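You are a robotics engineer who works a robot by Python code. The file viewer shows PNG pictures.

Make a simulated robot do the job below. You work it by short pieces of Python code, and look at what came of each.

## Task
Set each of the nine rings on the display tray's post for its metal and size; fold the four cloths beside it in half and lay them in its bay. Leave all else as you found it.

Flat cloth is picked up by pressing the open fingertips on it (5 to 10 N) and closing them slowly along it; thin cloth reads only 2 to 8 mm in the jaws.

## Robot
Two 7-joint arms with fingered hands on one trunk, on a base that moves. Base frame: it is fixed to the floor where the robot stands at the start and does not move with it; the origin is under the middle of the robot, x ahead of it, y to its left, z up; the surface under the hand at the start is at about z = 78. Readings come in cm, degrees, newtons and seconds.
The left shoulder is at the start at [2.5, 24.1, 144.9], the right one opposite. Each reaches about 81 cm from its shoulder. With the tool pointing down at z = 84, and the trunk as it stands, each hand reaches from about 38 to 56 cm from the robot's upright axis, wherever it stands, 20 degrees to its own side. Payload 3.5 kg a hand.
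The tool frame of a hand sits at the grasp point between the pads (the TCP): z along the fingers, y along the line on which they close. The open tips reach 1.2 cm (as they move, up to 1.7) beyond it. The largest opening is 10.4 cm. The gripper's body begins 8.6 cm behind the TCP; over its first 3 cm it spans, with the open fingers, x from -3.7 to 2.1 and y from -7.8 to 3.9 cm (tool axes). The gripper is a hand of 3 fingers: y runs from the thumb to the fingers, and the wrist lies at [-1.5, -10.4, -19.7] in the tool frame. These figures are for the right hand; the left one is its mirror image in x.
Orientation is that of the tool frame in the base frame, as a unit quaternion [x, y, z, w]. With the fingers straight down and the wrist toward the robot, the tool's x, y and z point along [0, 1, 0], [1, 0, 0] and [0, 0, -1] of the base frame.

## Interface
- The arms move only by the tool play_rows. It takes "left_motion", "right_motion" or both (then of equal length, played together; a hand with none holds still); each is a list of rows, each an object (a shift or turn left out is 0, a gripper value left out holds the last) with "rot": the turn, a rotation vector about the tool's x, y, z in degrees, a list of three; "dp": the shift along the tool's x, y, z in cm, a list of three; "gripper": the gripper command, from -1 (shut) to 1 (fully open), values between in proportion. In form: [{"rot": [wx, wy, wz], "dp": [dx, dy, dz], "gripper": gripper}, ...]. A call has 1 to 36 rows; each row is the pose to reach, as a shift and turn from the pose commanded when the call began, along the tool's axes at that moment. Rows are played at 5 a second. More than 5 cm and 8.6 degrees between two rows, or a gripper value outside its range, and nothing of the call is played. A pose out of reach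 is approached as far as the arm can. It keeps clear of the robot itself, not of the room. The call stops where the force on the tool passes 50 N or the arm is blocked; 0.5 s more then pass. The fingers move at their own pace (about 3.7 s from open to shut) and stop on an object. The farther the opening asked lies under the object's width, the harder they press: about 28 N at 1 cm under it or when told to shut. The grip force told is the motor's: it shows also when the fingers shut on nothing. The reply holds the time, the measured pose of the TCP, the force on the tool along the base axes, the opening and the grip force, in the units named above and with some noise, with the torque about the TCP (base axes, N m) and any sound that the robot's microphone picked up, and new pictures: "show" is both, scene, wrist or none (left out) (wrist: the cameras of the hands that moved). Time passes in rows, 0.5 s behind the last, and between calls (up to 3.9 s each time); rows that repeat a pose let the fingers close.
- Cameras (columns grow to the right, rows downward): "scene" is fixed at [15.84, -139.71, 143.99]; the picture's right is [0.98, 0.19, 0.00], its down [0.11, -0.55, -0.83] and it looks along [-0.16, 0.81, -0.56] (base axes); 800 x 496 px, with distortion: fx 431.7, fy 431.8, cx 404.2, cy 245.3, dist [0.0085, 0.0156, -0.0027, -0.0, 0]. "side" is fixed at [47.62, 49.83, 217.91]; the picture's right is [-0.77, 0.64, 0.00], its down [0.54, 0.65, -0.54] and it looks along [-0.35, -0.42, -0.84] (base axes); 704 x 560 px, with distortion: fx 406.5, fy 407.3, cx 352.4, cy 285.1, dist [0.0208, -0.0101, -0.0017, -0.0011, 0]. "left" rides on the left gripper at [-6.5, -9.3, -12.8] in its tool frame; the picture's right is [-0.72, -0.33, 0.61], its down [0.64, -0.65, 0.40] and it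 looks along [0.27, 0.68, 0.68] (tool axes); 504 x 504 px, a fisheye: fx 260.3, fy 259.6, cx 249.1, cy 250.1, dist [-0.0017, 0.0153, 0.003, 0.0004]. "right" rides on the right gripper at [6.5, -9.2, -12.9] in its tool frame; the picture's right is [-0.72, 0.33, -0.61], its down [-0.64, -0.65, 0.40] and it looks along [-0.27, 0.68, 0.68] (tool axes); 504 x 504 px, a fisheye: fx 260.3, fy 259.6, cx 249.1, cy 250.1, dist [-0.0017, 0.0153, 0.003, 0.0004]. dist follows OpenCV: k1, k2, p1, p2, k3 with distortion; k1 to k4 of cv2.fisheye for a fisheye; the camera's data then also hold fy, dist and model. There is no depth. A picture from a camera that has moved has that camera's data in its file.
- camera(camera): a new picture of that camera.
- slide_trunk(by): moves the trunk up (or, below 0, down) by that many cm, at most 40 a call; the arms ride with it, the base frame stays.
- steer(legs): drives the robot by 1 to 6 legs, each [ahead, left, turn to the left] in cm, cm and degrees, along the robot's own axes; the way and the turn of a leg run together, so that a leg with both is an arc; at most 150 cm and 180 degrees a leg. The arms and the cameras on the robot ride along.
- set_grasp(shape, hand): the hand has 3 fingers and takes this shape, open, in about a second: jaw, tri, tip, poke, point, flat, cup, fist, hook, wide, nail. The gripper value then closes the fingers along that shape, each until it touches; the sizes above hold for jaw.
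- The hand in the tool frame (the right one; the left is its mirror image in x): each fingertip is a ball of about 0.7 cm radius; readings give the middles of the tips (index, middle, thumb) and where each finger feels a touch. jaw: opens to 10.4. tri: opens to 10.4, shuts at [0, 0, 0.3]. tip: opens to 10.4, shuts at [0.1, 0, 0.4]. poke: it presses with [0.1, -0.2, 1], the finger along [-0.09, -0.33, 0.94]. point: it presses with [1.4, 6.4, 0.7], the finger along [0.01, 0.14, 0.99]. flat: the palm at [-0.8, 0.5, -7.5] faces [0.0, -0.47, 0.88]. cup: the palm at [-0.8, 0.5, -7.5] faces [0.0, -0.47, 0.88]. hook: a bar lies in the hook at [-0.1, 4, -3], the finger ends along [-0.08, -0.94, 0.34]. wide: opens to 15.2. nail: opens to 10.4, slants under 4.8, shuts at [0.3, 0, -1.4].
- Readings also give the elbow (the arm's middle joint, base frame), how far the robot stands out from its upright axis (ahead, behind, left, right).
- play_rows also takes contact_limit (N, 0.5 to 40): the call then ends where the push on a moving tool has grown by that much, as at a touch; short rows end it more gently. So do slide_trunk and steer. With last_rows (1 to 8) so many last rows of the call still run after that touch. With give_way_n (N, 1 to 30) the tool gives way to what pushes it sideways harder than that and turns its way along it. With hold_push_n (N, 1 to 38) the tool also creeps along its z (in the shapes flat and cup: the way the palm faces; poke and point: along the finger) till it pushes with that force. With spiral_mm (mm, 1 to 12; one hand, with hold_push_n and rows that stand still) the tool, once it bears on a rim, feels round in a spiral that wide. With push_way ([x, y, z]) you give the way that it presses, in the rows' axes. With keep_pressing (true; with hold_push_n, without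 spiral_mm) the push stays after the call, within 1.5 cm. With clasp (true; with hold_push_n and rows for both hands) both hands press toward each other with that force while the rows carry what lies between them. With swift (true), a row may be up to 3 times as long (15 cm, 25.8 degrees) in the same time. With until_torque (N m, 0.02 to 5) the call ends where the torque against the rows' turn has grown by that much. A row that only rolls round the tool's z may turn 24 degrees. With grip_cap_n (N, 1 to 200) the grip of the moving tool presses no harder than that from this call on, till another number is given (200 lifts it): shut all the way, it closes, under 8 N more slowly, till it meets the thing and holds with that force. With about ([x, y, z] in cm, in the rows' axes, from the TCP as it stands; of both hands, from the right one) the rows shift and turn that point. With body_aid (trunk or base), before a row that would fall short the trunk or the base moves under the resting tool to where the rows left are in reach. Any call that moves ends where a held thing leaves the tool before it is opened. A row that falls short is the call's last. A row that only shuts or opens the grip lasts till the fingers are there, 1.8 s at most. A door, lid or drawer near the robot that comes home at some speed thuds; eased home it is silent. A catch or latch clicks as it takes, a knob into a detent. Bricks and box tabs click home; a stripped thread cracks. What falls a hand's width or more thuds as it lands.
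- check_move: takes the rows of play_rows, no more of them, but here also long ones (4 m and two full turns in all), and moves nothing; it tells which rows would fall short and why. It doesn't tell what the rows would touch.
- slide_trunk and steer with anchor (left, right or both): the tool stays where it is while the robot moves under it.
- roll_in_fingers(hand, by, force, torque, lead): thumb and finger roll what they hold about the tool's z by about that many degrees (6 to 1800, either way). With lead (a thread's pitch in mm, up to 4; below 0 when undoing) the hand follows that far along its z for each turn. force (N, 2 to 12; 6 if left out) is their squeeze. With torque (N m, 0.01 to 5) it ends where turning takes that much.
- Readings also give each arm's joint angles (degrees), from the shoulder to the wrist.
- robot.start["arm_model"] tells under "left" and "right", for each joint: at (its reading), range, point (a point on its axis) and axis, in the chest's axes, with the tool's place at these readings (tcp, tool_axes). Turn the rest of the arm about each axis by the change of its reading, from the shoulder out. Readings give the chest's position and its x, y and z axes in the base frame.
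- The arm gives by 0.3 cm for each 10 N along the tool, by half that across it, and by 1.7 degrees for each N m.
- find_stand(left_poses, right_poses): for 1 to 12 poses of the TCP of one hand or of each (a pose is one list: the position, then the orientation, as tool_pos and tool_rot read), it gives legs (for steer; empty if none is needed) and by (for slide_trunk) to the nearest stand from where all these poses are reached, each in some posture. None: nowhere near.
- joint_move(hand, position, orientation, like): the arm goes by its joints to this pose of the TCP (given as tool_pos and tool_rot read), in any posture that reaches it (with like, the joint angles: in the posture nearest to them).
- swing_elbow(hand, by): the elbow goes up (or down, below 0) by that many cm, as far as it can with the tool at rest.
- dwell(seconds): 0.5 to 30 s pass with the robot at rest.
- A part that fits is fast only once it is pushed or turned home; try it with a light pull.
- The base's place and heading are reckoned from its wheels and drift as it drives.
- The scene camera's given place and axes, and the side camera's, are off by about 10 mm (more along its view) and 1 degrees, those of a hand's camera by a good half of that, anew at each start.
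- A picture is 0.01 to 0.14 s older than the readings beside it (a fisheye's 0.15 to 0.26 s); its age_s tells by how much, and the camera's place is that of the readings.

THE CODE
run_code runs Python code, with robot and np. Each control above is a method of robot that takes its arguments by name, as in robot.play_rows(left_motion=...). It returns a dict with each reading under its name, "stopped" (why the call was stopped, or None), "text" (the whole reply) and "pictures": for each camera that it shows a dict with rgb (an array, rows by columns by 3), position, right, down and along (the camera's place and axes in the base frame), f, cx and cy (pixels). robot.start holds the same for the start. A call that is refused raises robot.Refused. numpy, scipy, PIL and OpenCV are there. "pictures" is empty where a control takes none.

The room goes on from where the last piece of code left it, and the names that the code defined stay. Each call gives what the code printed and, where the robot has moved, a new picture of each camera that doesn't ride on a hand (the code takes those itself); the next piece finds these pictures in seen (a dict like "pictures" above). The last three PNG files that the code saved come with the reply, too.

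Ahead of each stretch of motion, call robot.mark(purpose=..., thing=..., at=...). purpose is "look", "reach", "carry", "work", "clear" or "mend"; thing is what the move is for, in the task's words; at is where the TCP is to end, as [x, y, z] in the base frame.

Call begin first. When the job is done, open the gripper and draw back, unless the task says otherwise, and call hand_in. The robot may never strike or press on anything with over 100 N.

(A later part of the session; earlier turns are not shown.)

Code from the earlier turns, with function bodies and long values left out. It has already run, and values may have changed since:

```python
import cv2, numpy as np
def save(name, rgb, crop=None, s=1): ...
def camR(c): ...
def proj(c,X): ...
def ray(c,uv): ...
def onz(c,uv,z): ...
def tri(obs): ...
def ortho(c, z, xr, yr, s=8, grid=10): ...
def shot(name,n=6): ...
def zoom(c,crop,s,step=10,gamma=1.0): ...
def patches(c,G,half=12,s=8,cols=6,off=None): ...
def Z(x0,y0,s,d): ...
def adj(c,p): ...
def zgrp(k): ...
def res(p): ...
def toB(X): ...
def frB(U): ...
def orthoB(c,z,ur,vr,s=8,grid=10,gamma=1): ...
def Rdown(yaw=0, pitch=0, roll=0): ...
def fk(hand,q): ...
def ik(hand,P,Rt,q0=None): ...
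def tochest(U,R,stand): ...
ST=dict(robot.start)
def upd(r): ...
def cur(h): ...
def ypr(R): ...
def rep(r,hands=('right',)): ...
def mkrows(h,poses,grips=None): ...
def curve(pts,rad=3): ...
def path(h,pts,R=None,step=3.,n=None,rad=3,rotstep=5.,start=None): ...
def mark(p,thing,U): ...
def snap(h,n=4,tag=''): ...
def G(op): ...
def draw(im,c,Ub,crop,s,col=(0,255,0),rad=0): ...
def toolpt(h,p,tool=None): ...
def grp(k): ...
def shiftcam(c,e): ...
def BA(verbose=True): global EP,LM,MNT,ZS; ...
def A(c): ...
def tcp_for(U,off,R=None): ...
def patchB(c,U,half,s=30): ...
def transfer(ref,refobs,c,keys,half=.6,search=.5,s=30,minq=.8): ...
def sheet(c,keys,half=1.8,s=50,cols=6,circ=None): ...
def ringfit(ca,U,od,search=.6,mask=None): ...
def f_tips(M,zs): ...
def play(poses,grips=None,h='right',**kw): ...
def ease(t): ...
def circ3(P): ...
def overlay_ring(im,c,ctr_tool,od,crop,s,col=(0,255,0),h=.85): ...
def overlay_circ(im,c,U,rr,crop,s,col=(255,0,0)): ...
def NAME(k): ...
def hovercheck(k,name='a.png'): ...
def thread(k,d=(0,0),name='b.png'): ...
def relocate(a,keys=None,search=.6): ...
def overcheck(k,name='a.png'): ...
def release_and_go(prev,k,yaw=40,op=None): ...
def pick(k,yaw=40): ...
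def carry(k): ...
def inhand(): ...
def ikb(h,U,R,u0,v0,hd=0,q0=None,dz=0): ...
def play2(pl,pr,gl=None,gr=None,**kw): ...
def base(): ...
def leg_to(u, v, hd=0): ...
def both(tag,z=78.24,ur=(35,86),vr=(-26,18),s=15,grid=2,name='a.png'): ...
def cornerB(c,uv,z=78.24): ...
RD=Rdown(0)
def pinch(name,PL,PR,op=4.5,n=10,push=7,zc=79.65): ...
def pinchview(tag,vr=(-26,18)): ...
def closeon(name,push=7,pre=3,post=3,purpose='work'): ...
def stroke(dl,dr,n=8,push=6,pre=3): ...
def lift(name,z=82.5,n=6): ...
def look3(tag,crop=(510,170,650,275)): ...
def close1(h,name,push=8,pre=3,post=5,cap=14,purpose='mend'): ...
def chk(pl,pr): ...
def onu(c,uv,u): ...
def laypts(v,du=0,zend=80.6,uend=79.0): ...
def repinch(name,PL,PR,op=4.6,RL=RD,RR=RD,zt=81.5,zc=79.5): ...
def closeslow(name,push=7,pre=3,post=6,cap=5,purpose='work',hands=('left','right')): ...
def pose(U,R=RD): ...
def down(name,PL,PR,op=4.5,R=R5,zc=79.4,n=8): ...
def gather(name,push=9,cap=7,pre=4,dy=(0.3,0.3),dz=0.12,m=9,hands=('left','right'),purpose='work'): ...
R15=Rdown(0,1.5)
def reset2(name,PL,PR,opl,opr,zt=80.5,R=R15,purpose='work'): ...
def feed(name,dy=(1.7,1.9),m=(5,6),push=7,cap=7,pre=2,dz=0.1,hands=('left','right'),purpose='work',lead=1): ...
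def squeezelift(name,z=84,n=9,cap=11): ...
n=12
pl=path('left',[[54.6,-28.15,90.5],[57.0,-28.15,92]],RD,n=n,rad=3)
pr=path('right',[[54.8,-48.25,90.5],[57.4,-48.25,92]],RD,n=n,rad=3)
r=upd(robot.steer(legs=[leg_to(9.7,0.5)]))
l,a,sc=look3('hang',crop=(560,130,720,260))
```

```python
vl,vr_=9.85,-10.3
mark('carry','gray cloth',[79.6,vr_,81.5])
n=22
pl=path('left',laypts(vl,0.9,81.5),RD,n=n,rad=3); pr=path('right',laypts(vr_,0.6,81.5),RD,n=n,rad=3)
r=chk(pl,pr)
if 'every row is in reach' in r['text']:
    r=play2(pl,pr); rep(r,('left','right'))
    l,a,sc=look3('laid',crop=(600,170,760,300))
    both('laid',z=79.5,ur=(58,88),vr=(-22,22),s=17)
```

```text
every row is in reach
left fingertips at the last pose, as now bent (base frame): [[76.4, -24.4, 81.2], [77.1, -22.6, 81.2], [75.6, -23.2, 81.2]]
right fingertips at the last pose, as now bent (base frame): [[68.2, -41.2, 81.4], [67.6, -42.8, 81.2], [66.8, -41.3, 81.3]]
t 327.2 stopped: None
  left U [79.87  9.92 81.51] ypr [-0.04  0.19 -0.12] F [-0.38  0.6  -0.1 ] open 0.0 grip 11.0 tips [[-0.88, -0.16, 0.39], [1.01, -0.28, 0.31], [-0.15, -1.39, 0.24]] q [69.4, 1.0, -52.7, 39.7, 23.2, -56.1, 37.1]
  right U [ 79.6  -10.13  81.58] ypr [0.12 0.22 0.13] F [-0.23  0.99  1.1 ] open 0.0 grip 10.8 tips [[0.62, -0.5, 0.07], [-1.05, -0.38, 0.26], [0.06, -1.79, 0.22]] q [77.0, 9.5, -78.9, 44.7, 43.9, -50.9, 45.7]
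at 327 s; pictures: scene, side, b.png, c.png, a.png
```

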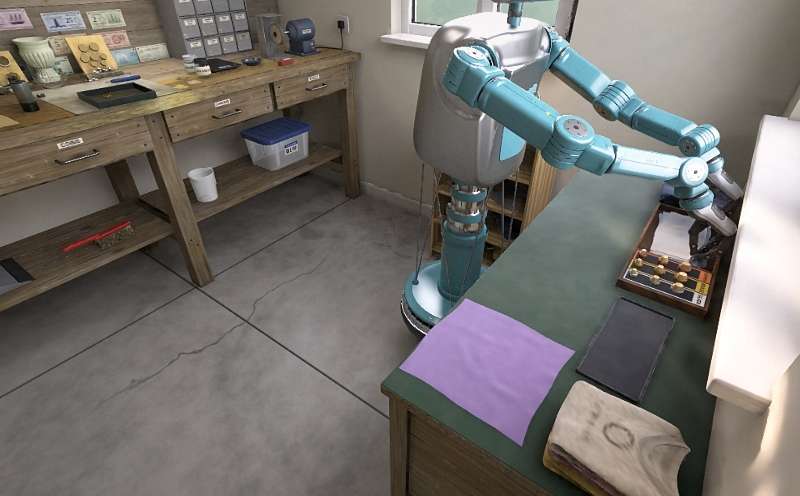

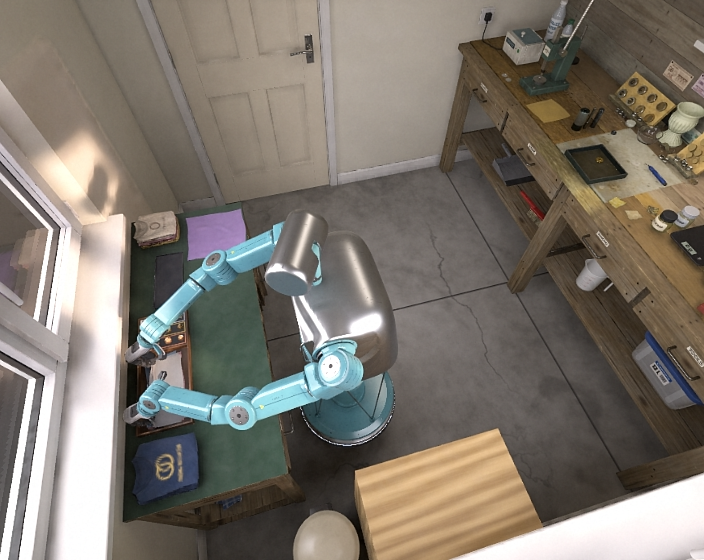

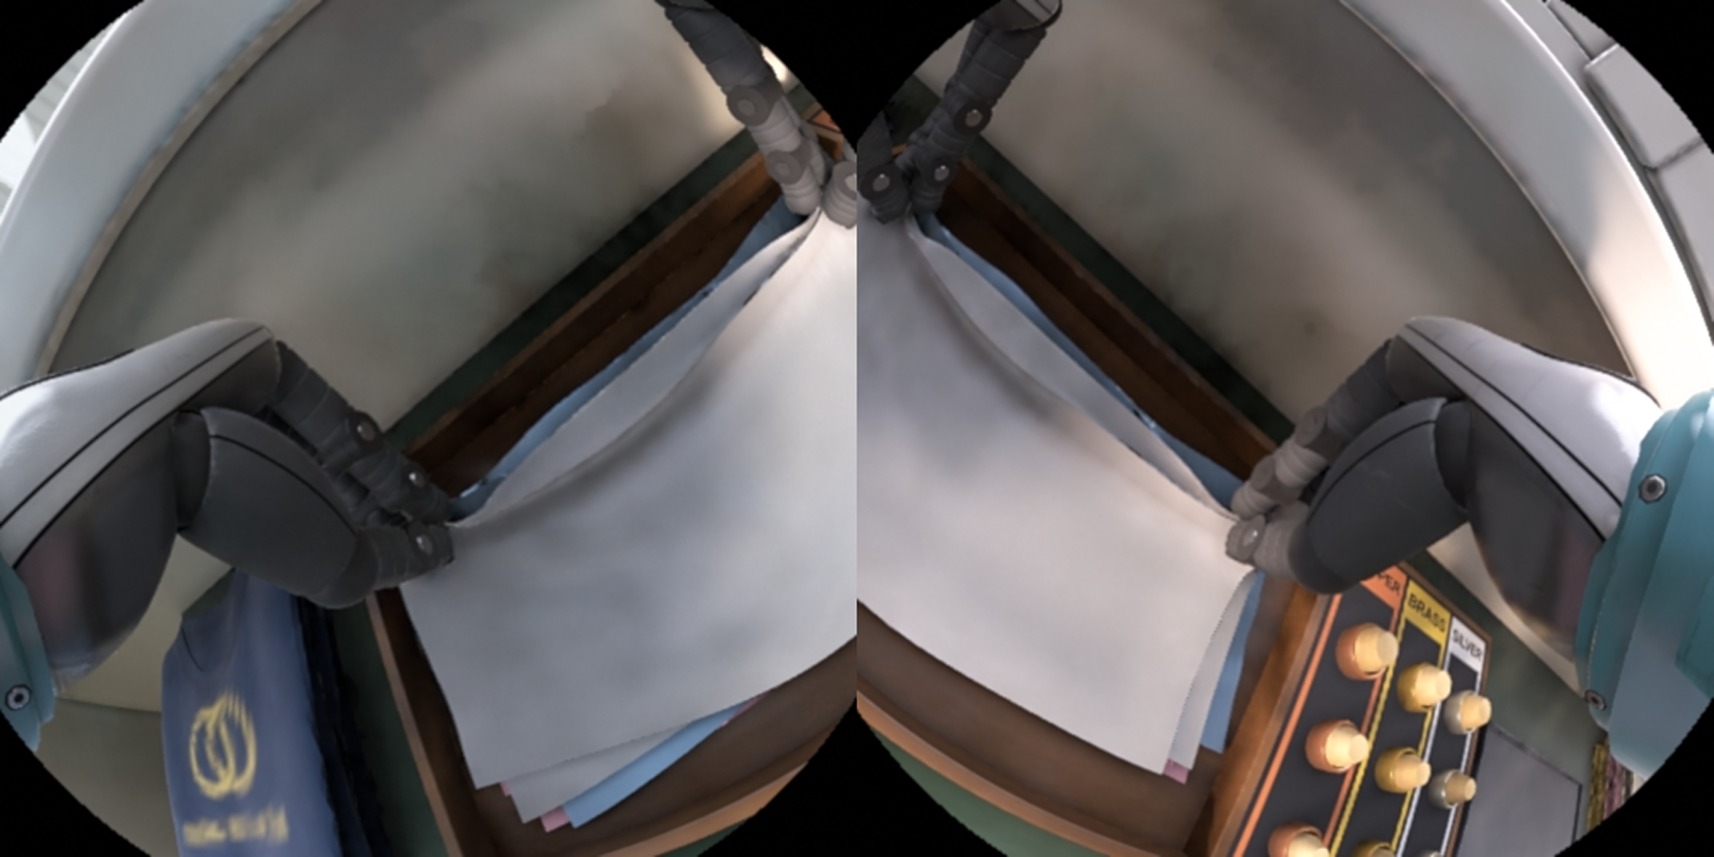

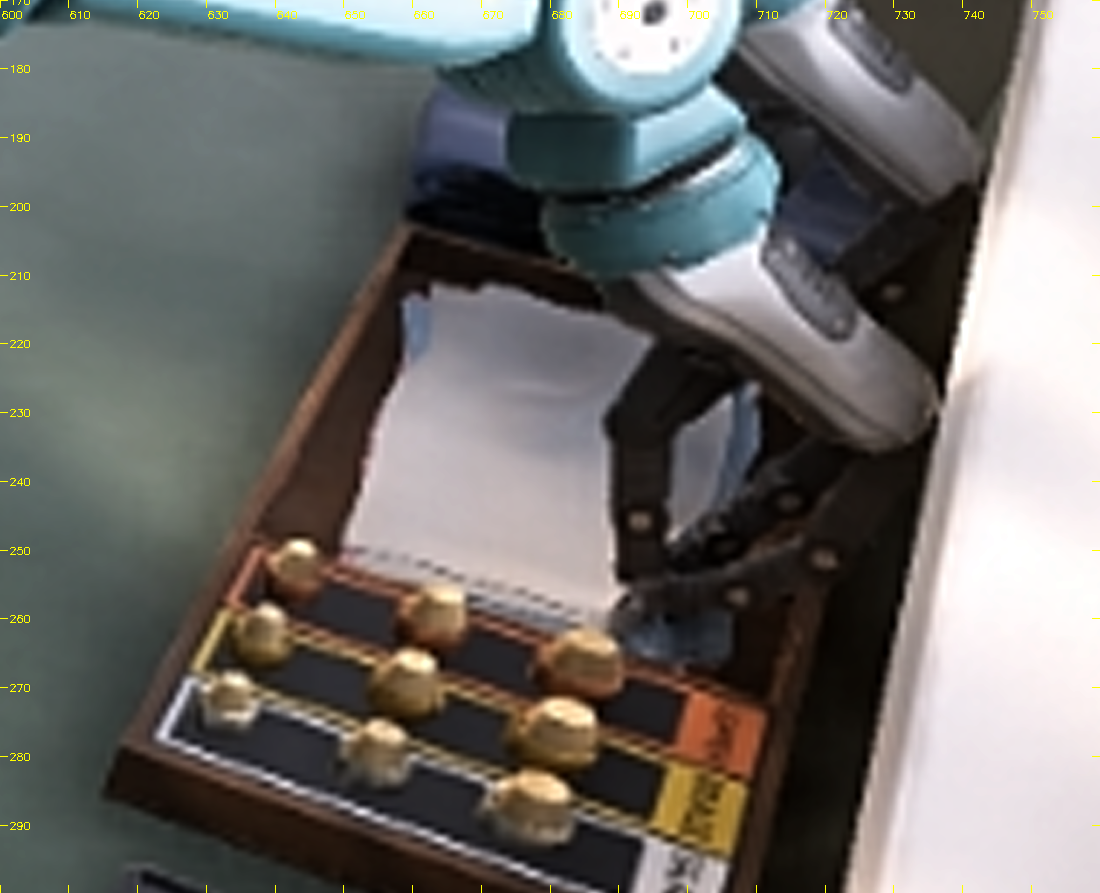

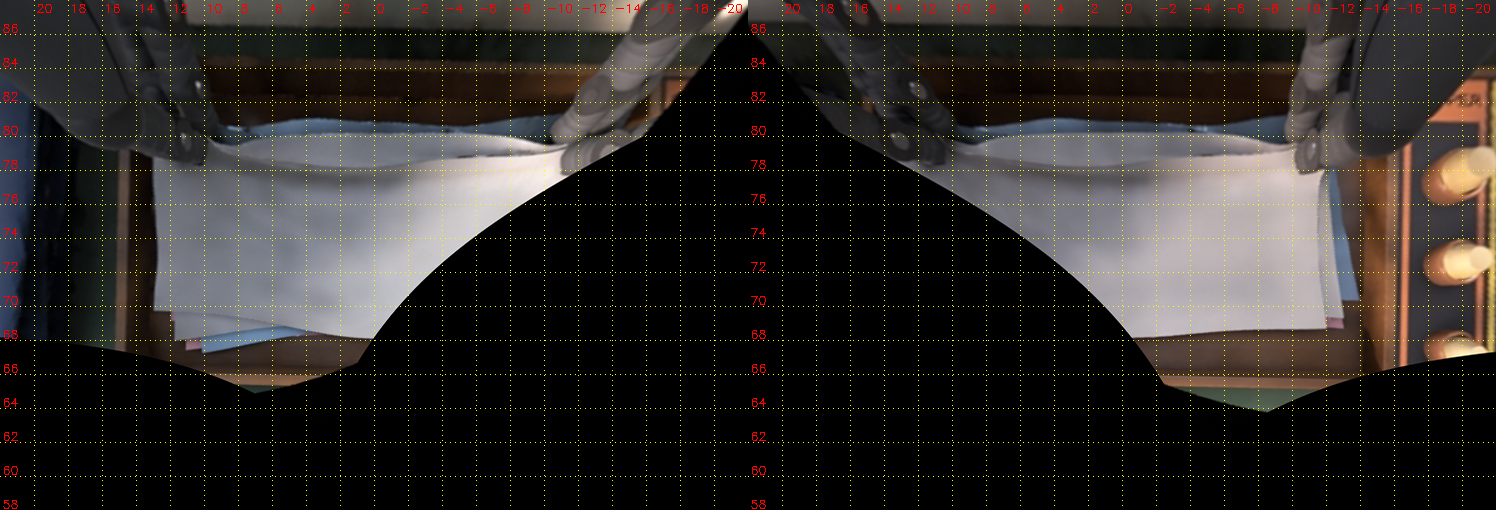

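```python
UL,_=cur('left'); UR,_=cur('right')
mark('clear','gray cloth',[UR[0],UR[1],81.9])
n=6
r=play2(path('left',[[UL[0]-0.2,UL[1],81.9]],RD,n=n),path('right',[[UR[0]-0.1,UR[1],81.9]],RD,n=n),[G(3.2)]*n,[G(3.2)]*n); rep(r,('left','right'))
l,a,sc=look3('released',crop=(600,170,760,300))
both('laid',z=79.5,ur=(58,88),vr=(-22,22),s=17)
```

```text
t 329.5 stopped: None
  left U [79.76  9.95 81.89] ypr [-0.04 -0.16 -0.03] F [-0.15  0.81 -0.7 ] open 3.21 grip 0.1 tips [[-0.59, 2.36, 0.33], [1.13, 2.37, 0.39], [0.03, -2.44, 0.31]] q [69.5, 1.3, -52.6, 40.7, 23.3, -57.4, 37.0]
  right U [ 79.49 -10.19  81.81] ypr [ 0.12 -0.22 -0.13] F [0.06 1.34 0.9 ] open 3.25 grip 0.0 tips [[0.61, 2.27, 0.39], [-1.1, 2.29, 0.44], [-0.07, -2.5, 0.31]] q [77.3, 9.6, -78.8, 45.1, 44.1, -51.8, 45.4]
at 329 s; pictures: scene, side, b.png, c.png, a.png
```

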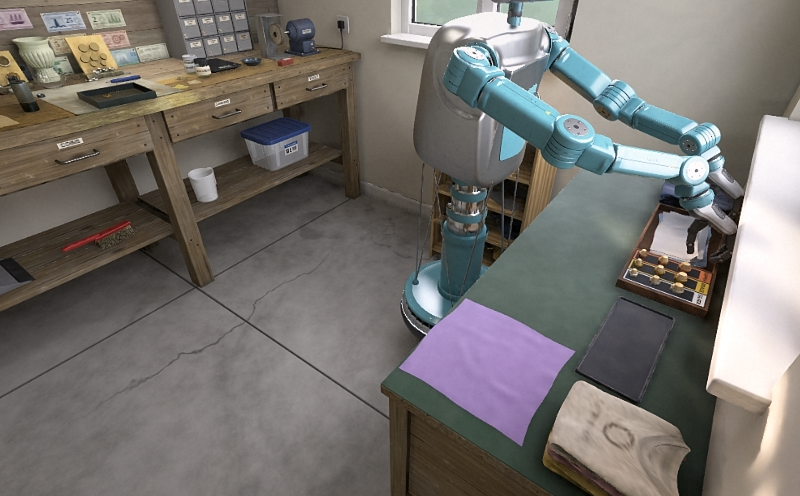

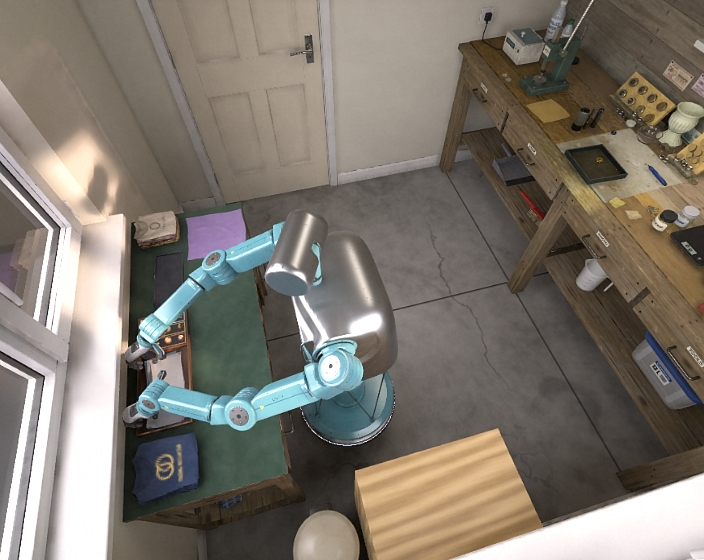

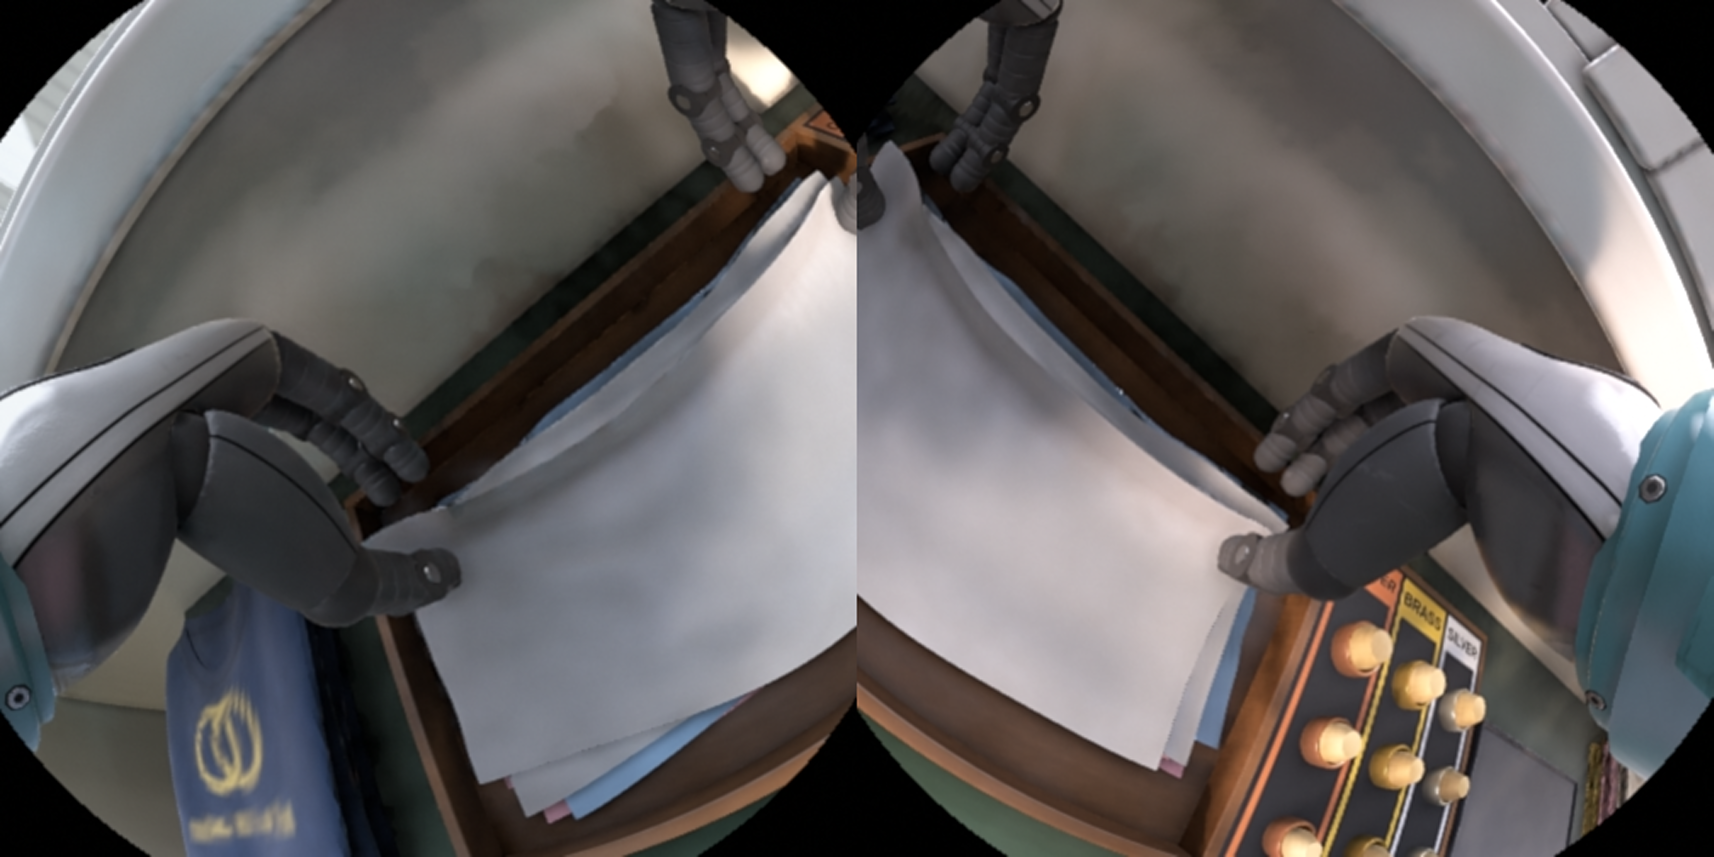

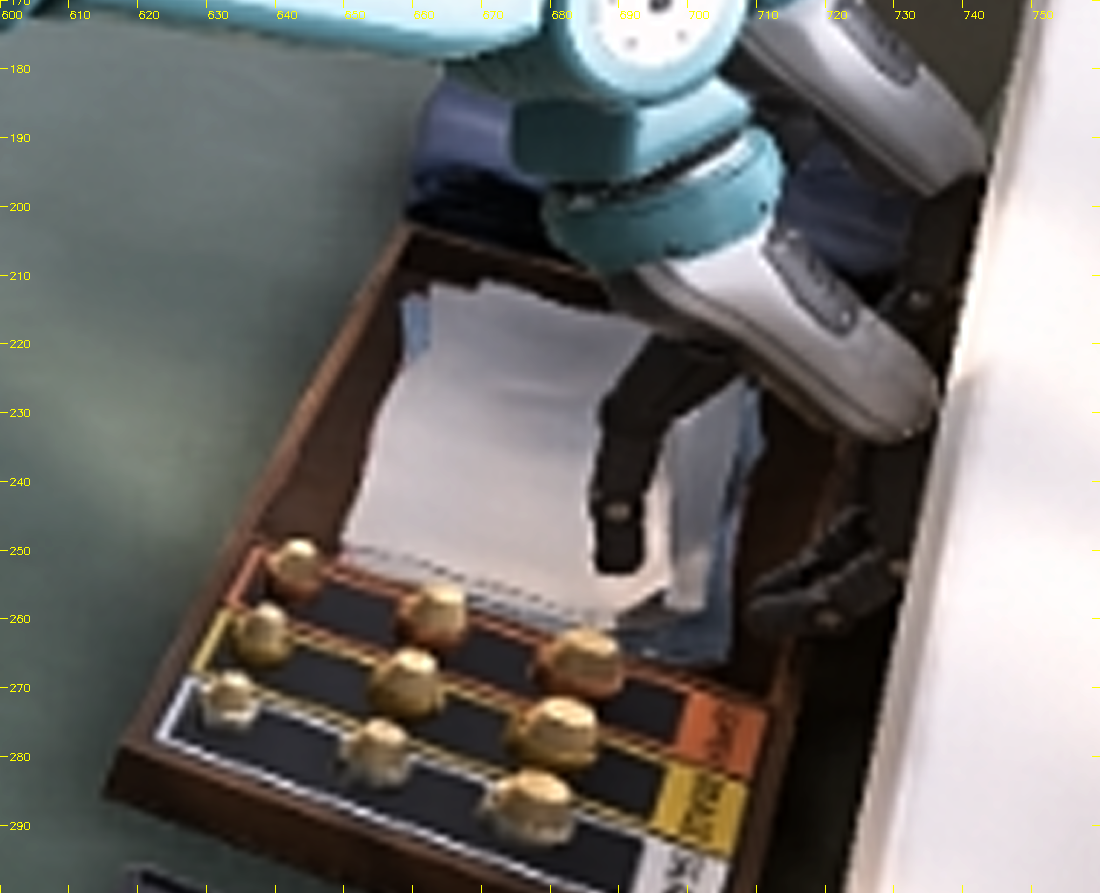

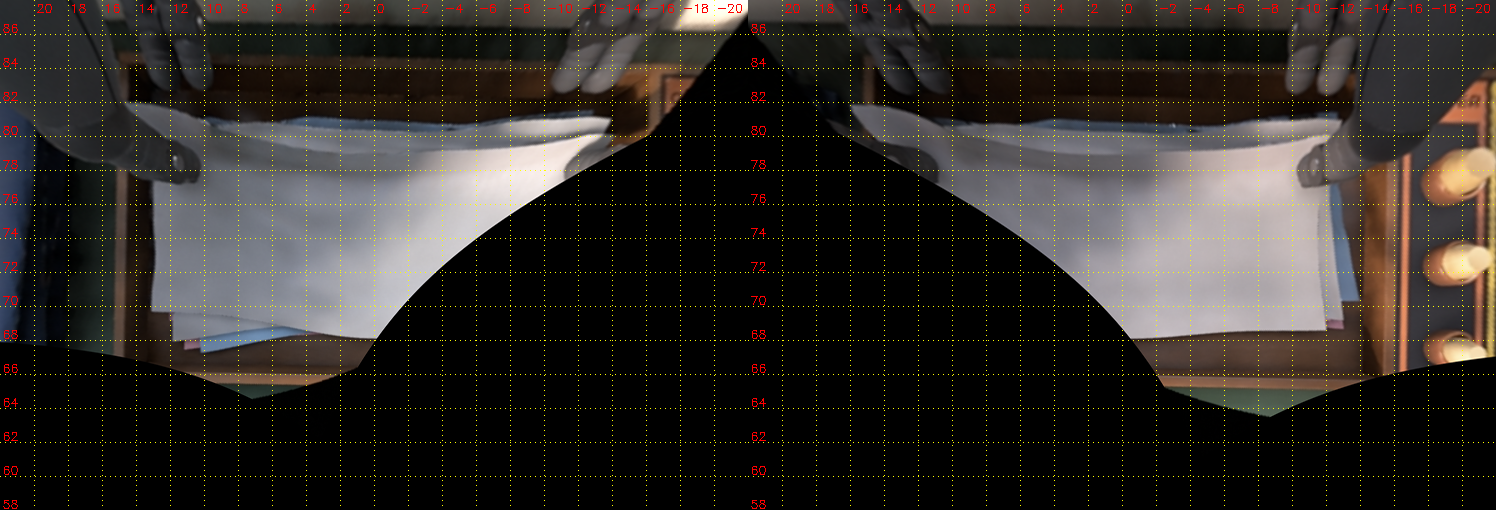

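```python
l=snap('left',n=8,tag='ear'); a=snap('right',n=8,tag='ear')
save('a.png',np.hstack([zoom(l,(190,260,310,380),6,gamma=0.7),zoom(a,(0,60,120,180),6,gamma=0.7)]))
save('b.png',np.hstack([zoom(l,(400,70,504,190),6,gamma=1.0),zoom(a,(170,250,290,370),6,gamma=1.0)]))
X,e=tri([(A(l),(363/1.7,543/1.7)),(A(a),(890/1.7-504,142/1.7))]); print(toB(X),e)
```

```text
[79.72 12.35 82.26] [array([0.5, 0.7]), array([ 0.6, -0.6])]
at 329 s; pictures: a.png, b.png
```

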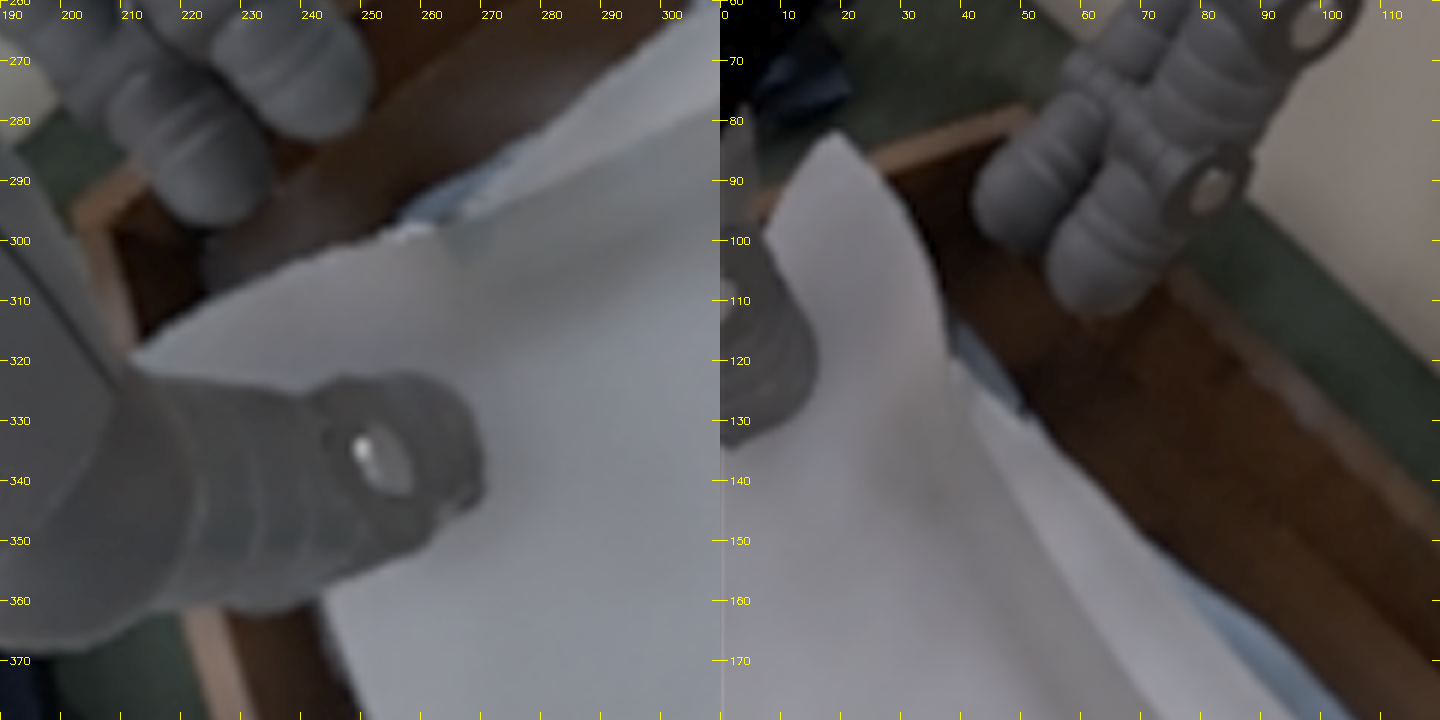

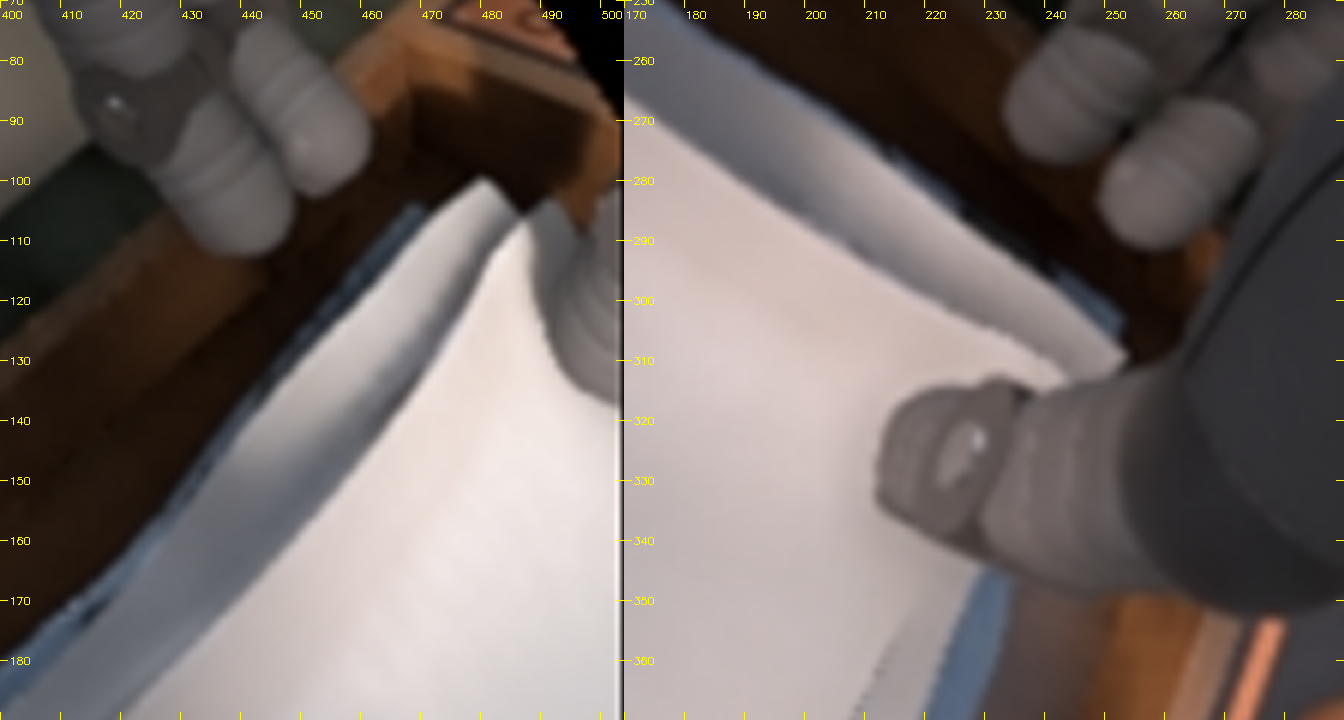

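```python
sd=shot('side',4); sd['name']='side'
for uv in [(235,198),(330,184),(440,168),(400,175)]:
    print(uv,toB(onz(A(sd),uv,0.)[0]).round(0))
print(toB(onz(A(sd),(243,208),78.1)[0]).round(0),toB(onz(A(sd),(308,50),100)[0]).round(0))
print(ST['stands out'])
```

```text
(235, 198) [  50. -171.    0.]
(330, 184) [ -21. -167.   -0.]
(440, 168) [-109. -162.    0.]
(400, 175) [ -76. -163.    0.]
[ 38. -79.  78.] [ -14. -166.  100.]
[76.0, 24.0, 31.0, 33.0]
at 329 s; pictures: none, as the robot has not moved
```

```python
UL,_=cur('left'); UR,_=cur('right')
mark('clear','gray cloth',[54.6,-8.4,84])
n=17
pl=path('left',[[UL[0]-0.7,UL[1],85.4],[66,10.5,86.5],[54.6,11.6,84]],R15,n=n,rad=2)
pr=path('right',[[UR[0]-0.7,UR[1],85.4],[66,-9.5,86.5],[54.6,-8.4,84]],R15,n=n,rad=2)
g=[None]*7+[G(4.5)]*(n-7)
r=play2(pl,pr,g,g); rep(r,('left','right'))
l,a,sc=look3('stack3',crop=(600,170,760,300))
mark('reach','purple cloth',[51.7,-79,84])
r=upd(robot.steer(legs=[leg_to(6.8,-67.3)])); rep(r,('left','right')); print(base())
l,a=both('purple0',ur=(33,78),vr=(-91,-47),s=15)
```

```text
t 333.1 stopped: None
  left U [54.57 11.55 83.97] ypr [0.12 1.56 0.08] F [ 1.19  0.53 -0.4 ] open 4.35 grip 0.0 tips [[-0.54, 2.89, 0.35], [1.14, 2.84, 0.39], [0.11, -2.97, 0.32]] q [42.9, 29.4, -59.9, 123.7, 10.2, -96.0, 65.0]
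  right U [54.61 -8.32 83.95] ypr [-0.14  1.4   0.05] F [0.33 0.48 1.  ] open 4.39 grip 0.2 tips [[0.52, 2.91, 0.46], [-1.09, 3.03, 0.34], [0.01, -3.02, 0.34]] q [68.0, 34.7, -87.1, 122.7, 22.6, -88.8, 86.7]
t 337.2 stopped: None
  left U [ 51.27 -60.16  83.98] ypr [-0.55  1.56  0.09] F [ 0.78  0.46 -0.6 ] open 4.35 grip 0.1 tips [[-0.54, 2.89, 0.35], [1.14, 2.84, 0.39], [0.11, -2.97, 0.32]] q [42.9, 29.4, -59.9, 123.7, 10.2, -96.1, 65.0]
  right U [ 51.13 -80.02  83.96] ypr [-0.71  1.4   0.06] F [0.66 0.73 0.8 ] open 4.39 grip 0.1 tips [[0.52, 2.91, 0.46], [-1.09, 3.03, 0.34], [0.01, -3.02, 0.34]] q [68.0, 34.7, -87.0, 122.7, 22.6, -88.8, 86.7]
[  6.7  -69.79  -1.1 ]
at 337 s; pictures: scene, side, b.png, c.png, a.png
```

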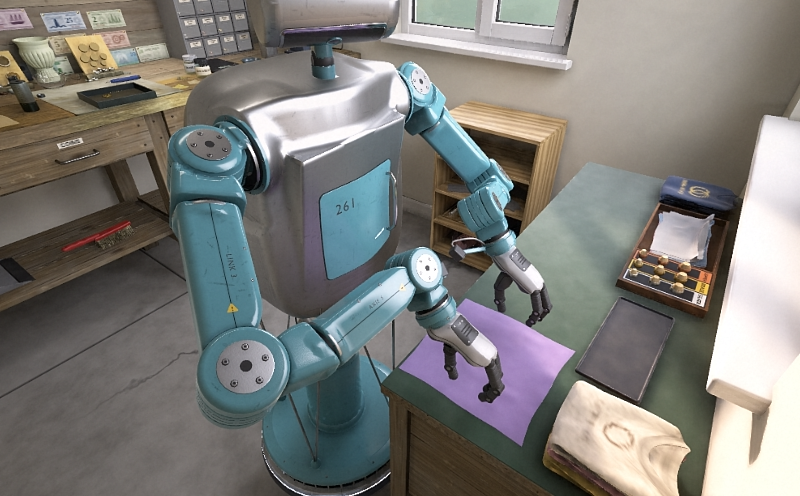

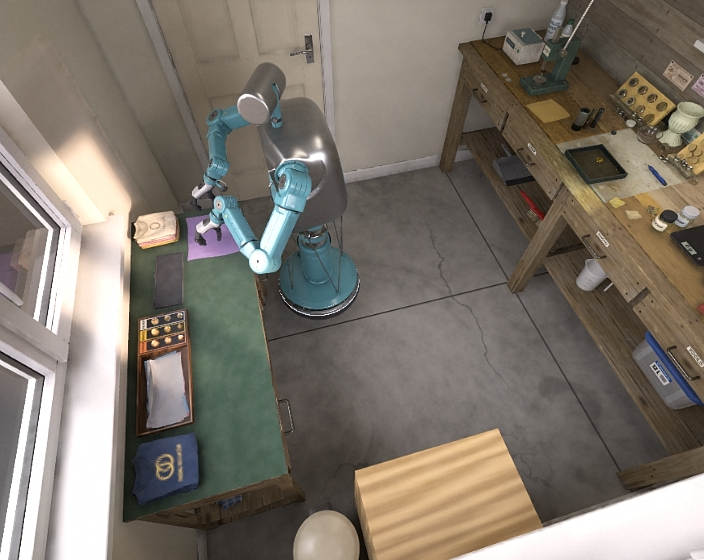

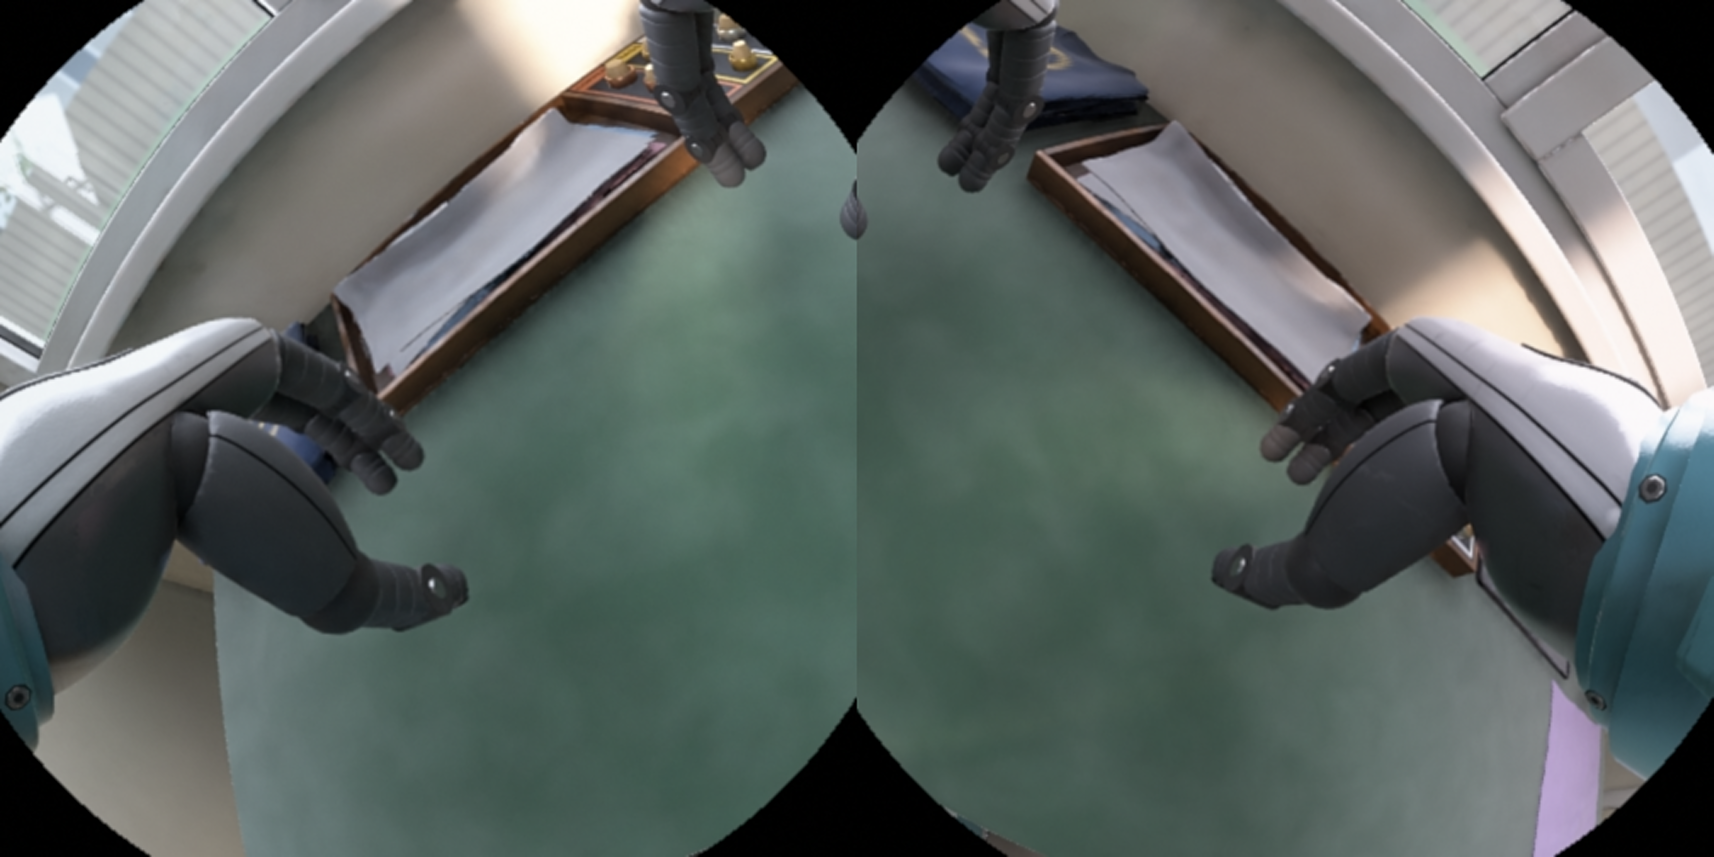

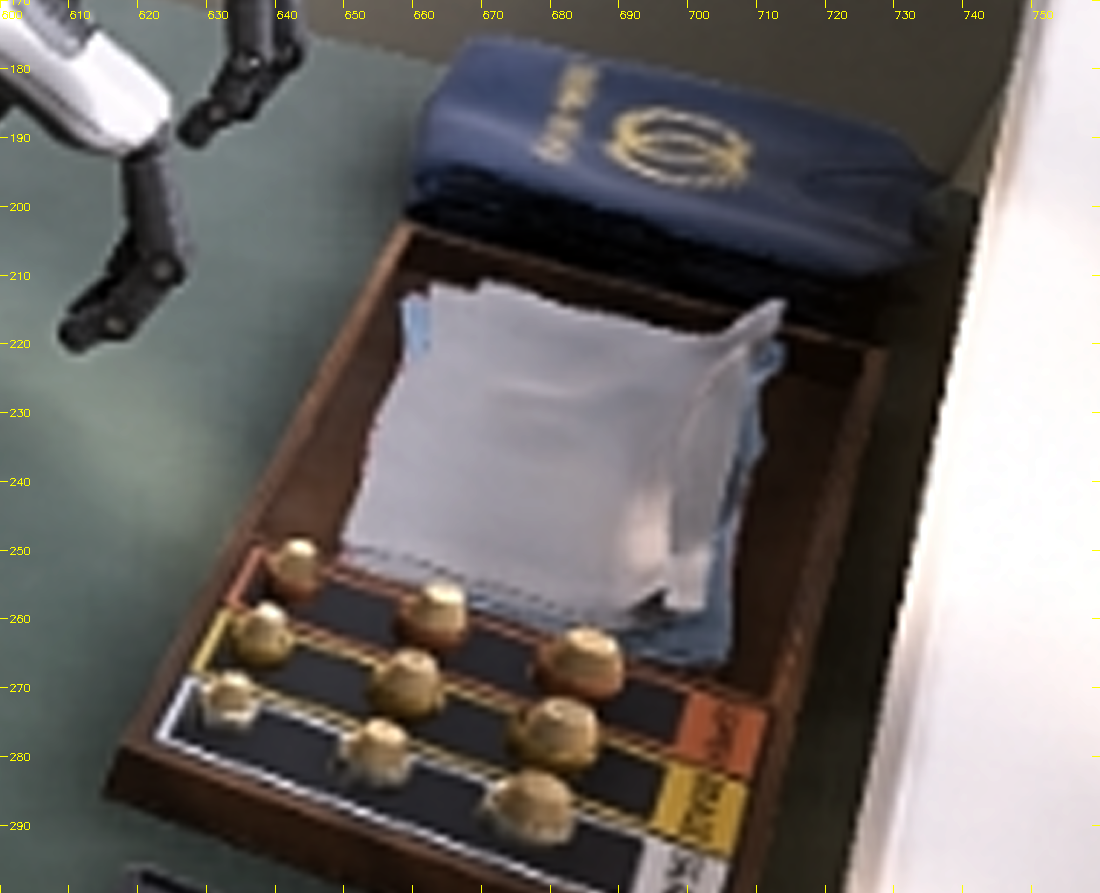

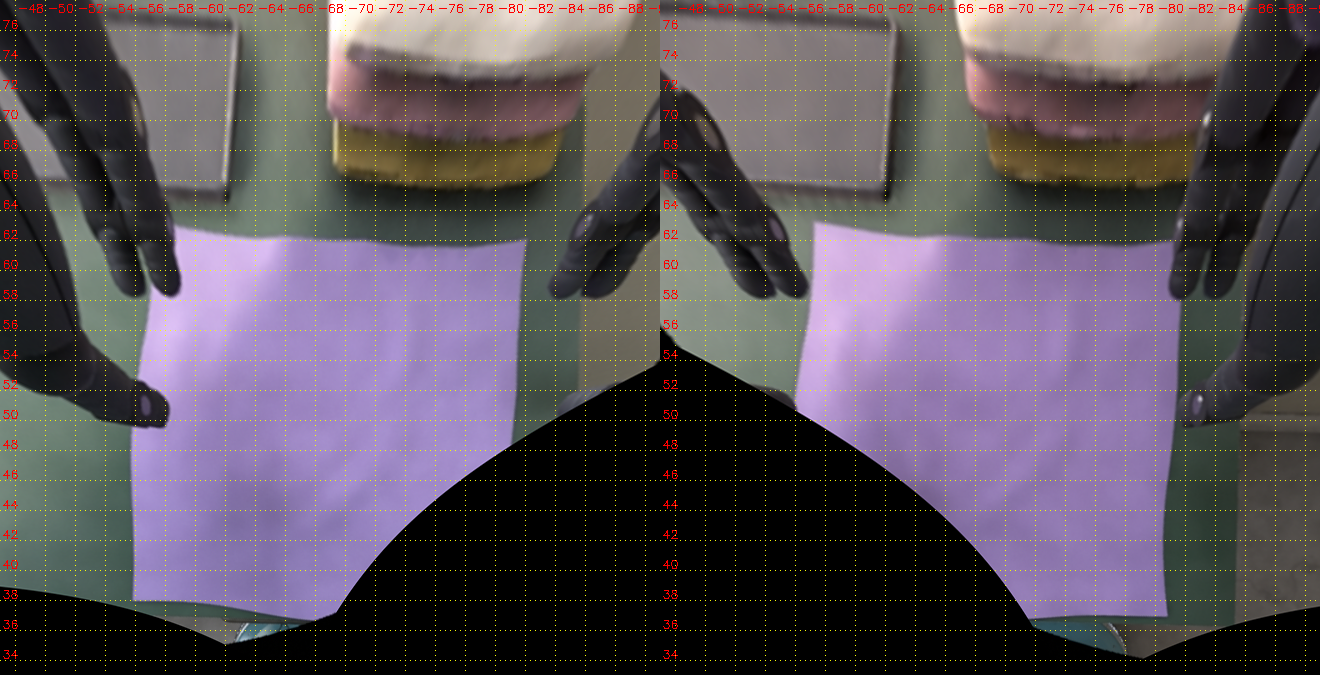

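```python
RQ=Rdown(-2.7,0.7)
down('purple cloth',(50.45,-58.9),(49.5,-78.7),op=4.5,R=RQ,zc=79.4,n=8)
r=feed('purple cloth',dy=(2.5,2.6),m=(8,8),push=8,cap=7,pre=3,lead=1)
l,a=pinchview('purple1',vr=(-89,-49))
sc=shot('scene',12); sc['name']='scene'; save('c.png',zoom(sc,(390,290,590,450),5.5,gamma=1.2))
```

```text
t 339.0 stopped: None
  left U [ 50.45 -58.87  79.4 ] ypr [-2.46  0.91  0.38] F [0.23 0.21 0.  ] open 4.35 grip 0.0 tips [[-0.54, 2.89, 0.35], [1.14, 2.84, 0.39], [0.11, -2.97, 0.32]] q [37.9, 32.9, -61.5, 120.8, 7.4, -87.0, 64.6]
  right U [ 49.47 -78.7   79.45] ypr [-2.46  0.92 -0.03] F [-0.09  1.17  1.1 ] open 4.39 grip 0.1 tips [[0.52, 2.91, 0.46], [-1.09, 3.03, 0.34], [0.01, -3.02, 0.34]] q [62.2, 31.2, -90.0, 118.8, 15.8, -88.6, 90.5]
t 342.4 stopped: None
  left U [ 52.77 -59.11  79.11] ypr [-2.46  0.35 -0.08] F [-3.32  0.81  6.9 ] open 0.92 grip 7.7 tips [[-0.51, -0.51, 0.11], [1.1, -0.23, 0.21], [-0.06, -2.5, 0.21]] q [39.9, 31.2, -60.1, 115.3, 10.0, -84.1, 62.4]
  right U [ 51.86 -78.72  79.23] ypr [-2.46  0.63  0.15] F [-5.8   1.45  9.  ] open 1.12 grip 7.0 tips [[0.53, -0.55, 0.1], [-1.12, -0.07, 0.2], [-0.05, -3.23, 0.3]] q [63.1, 30.4, -88.3, 113.6, 17.9, -84.6, 87.6]
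at 343 s; pictures: scene, side, a.png, b.png, c.png
```

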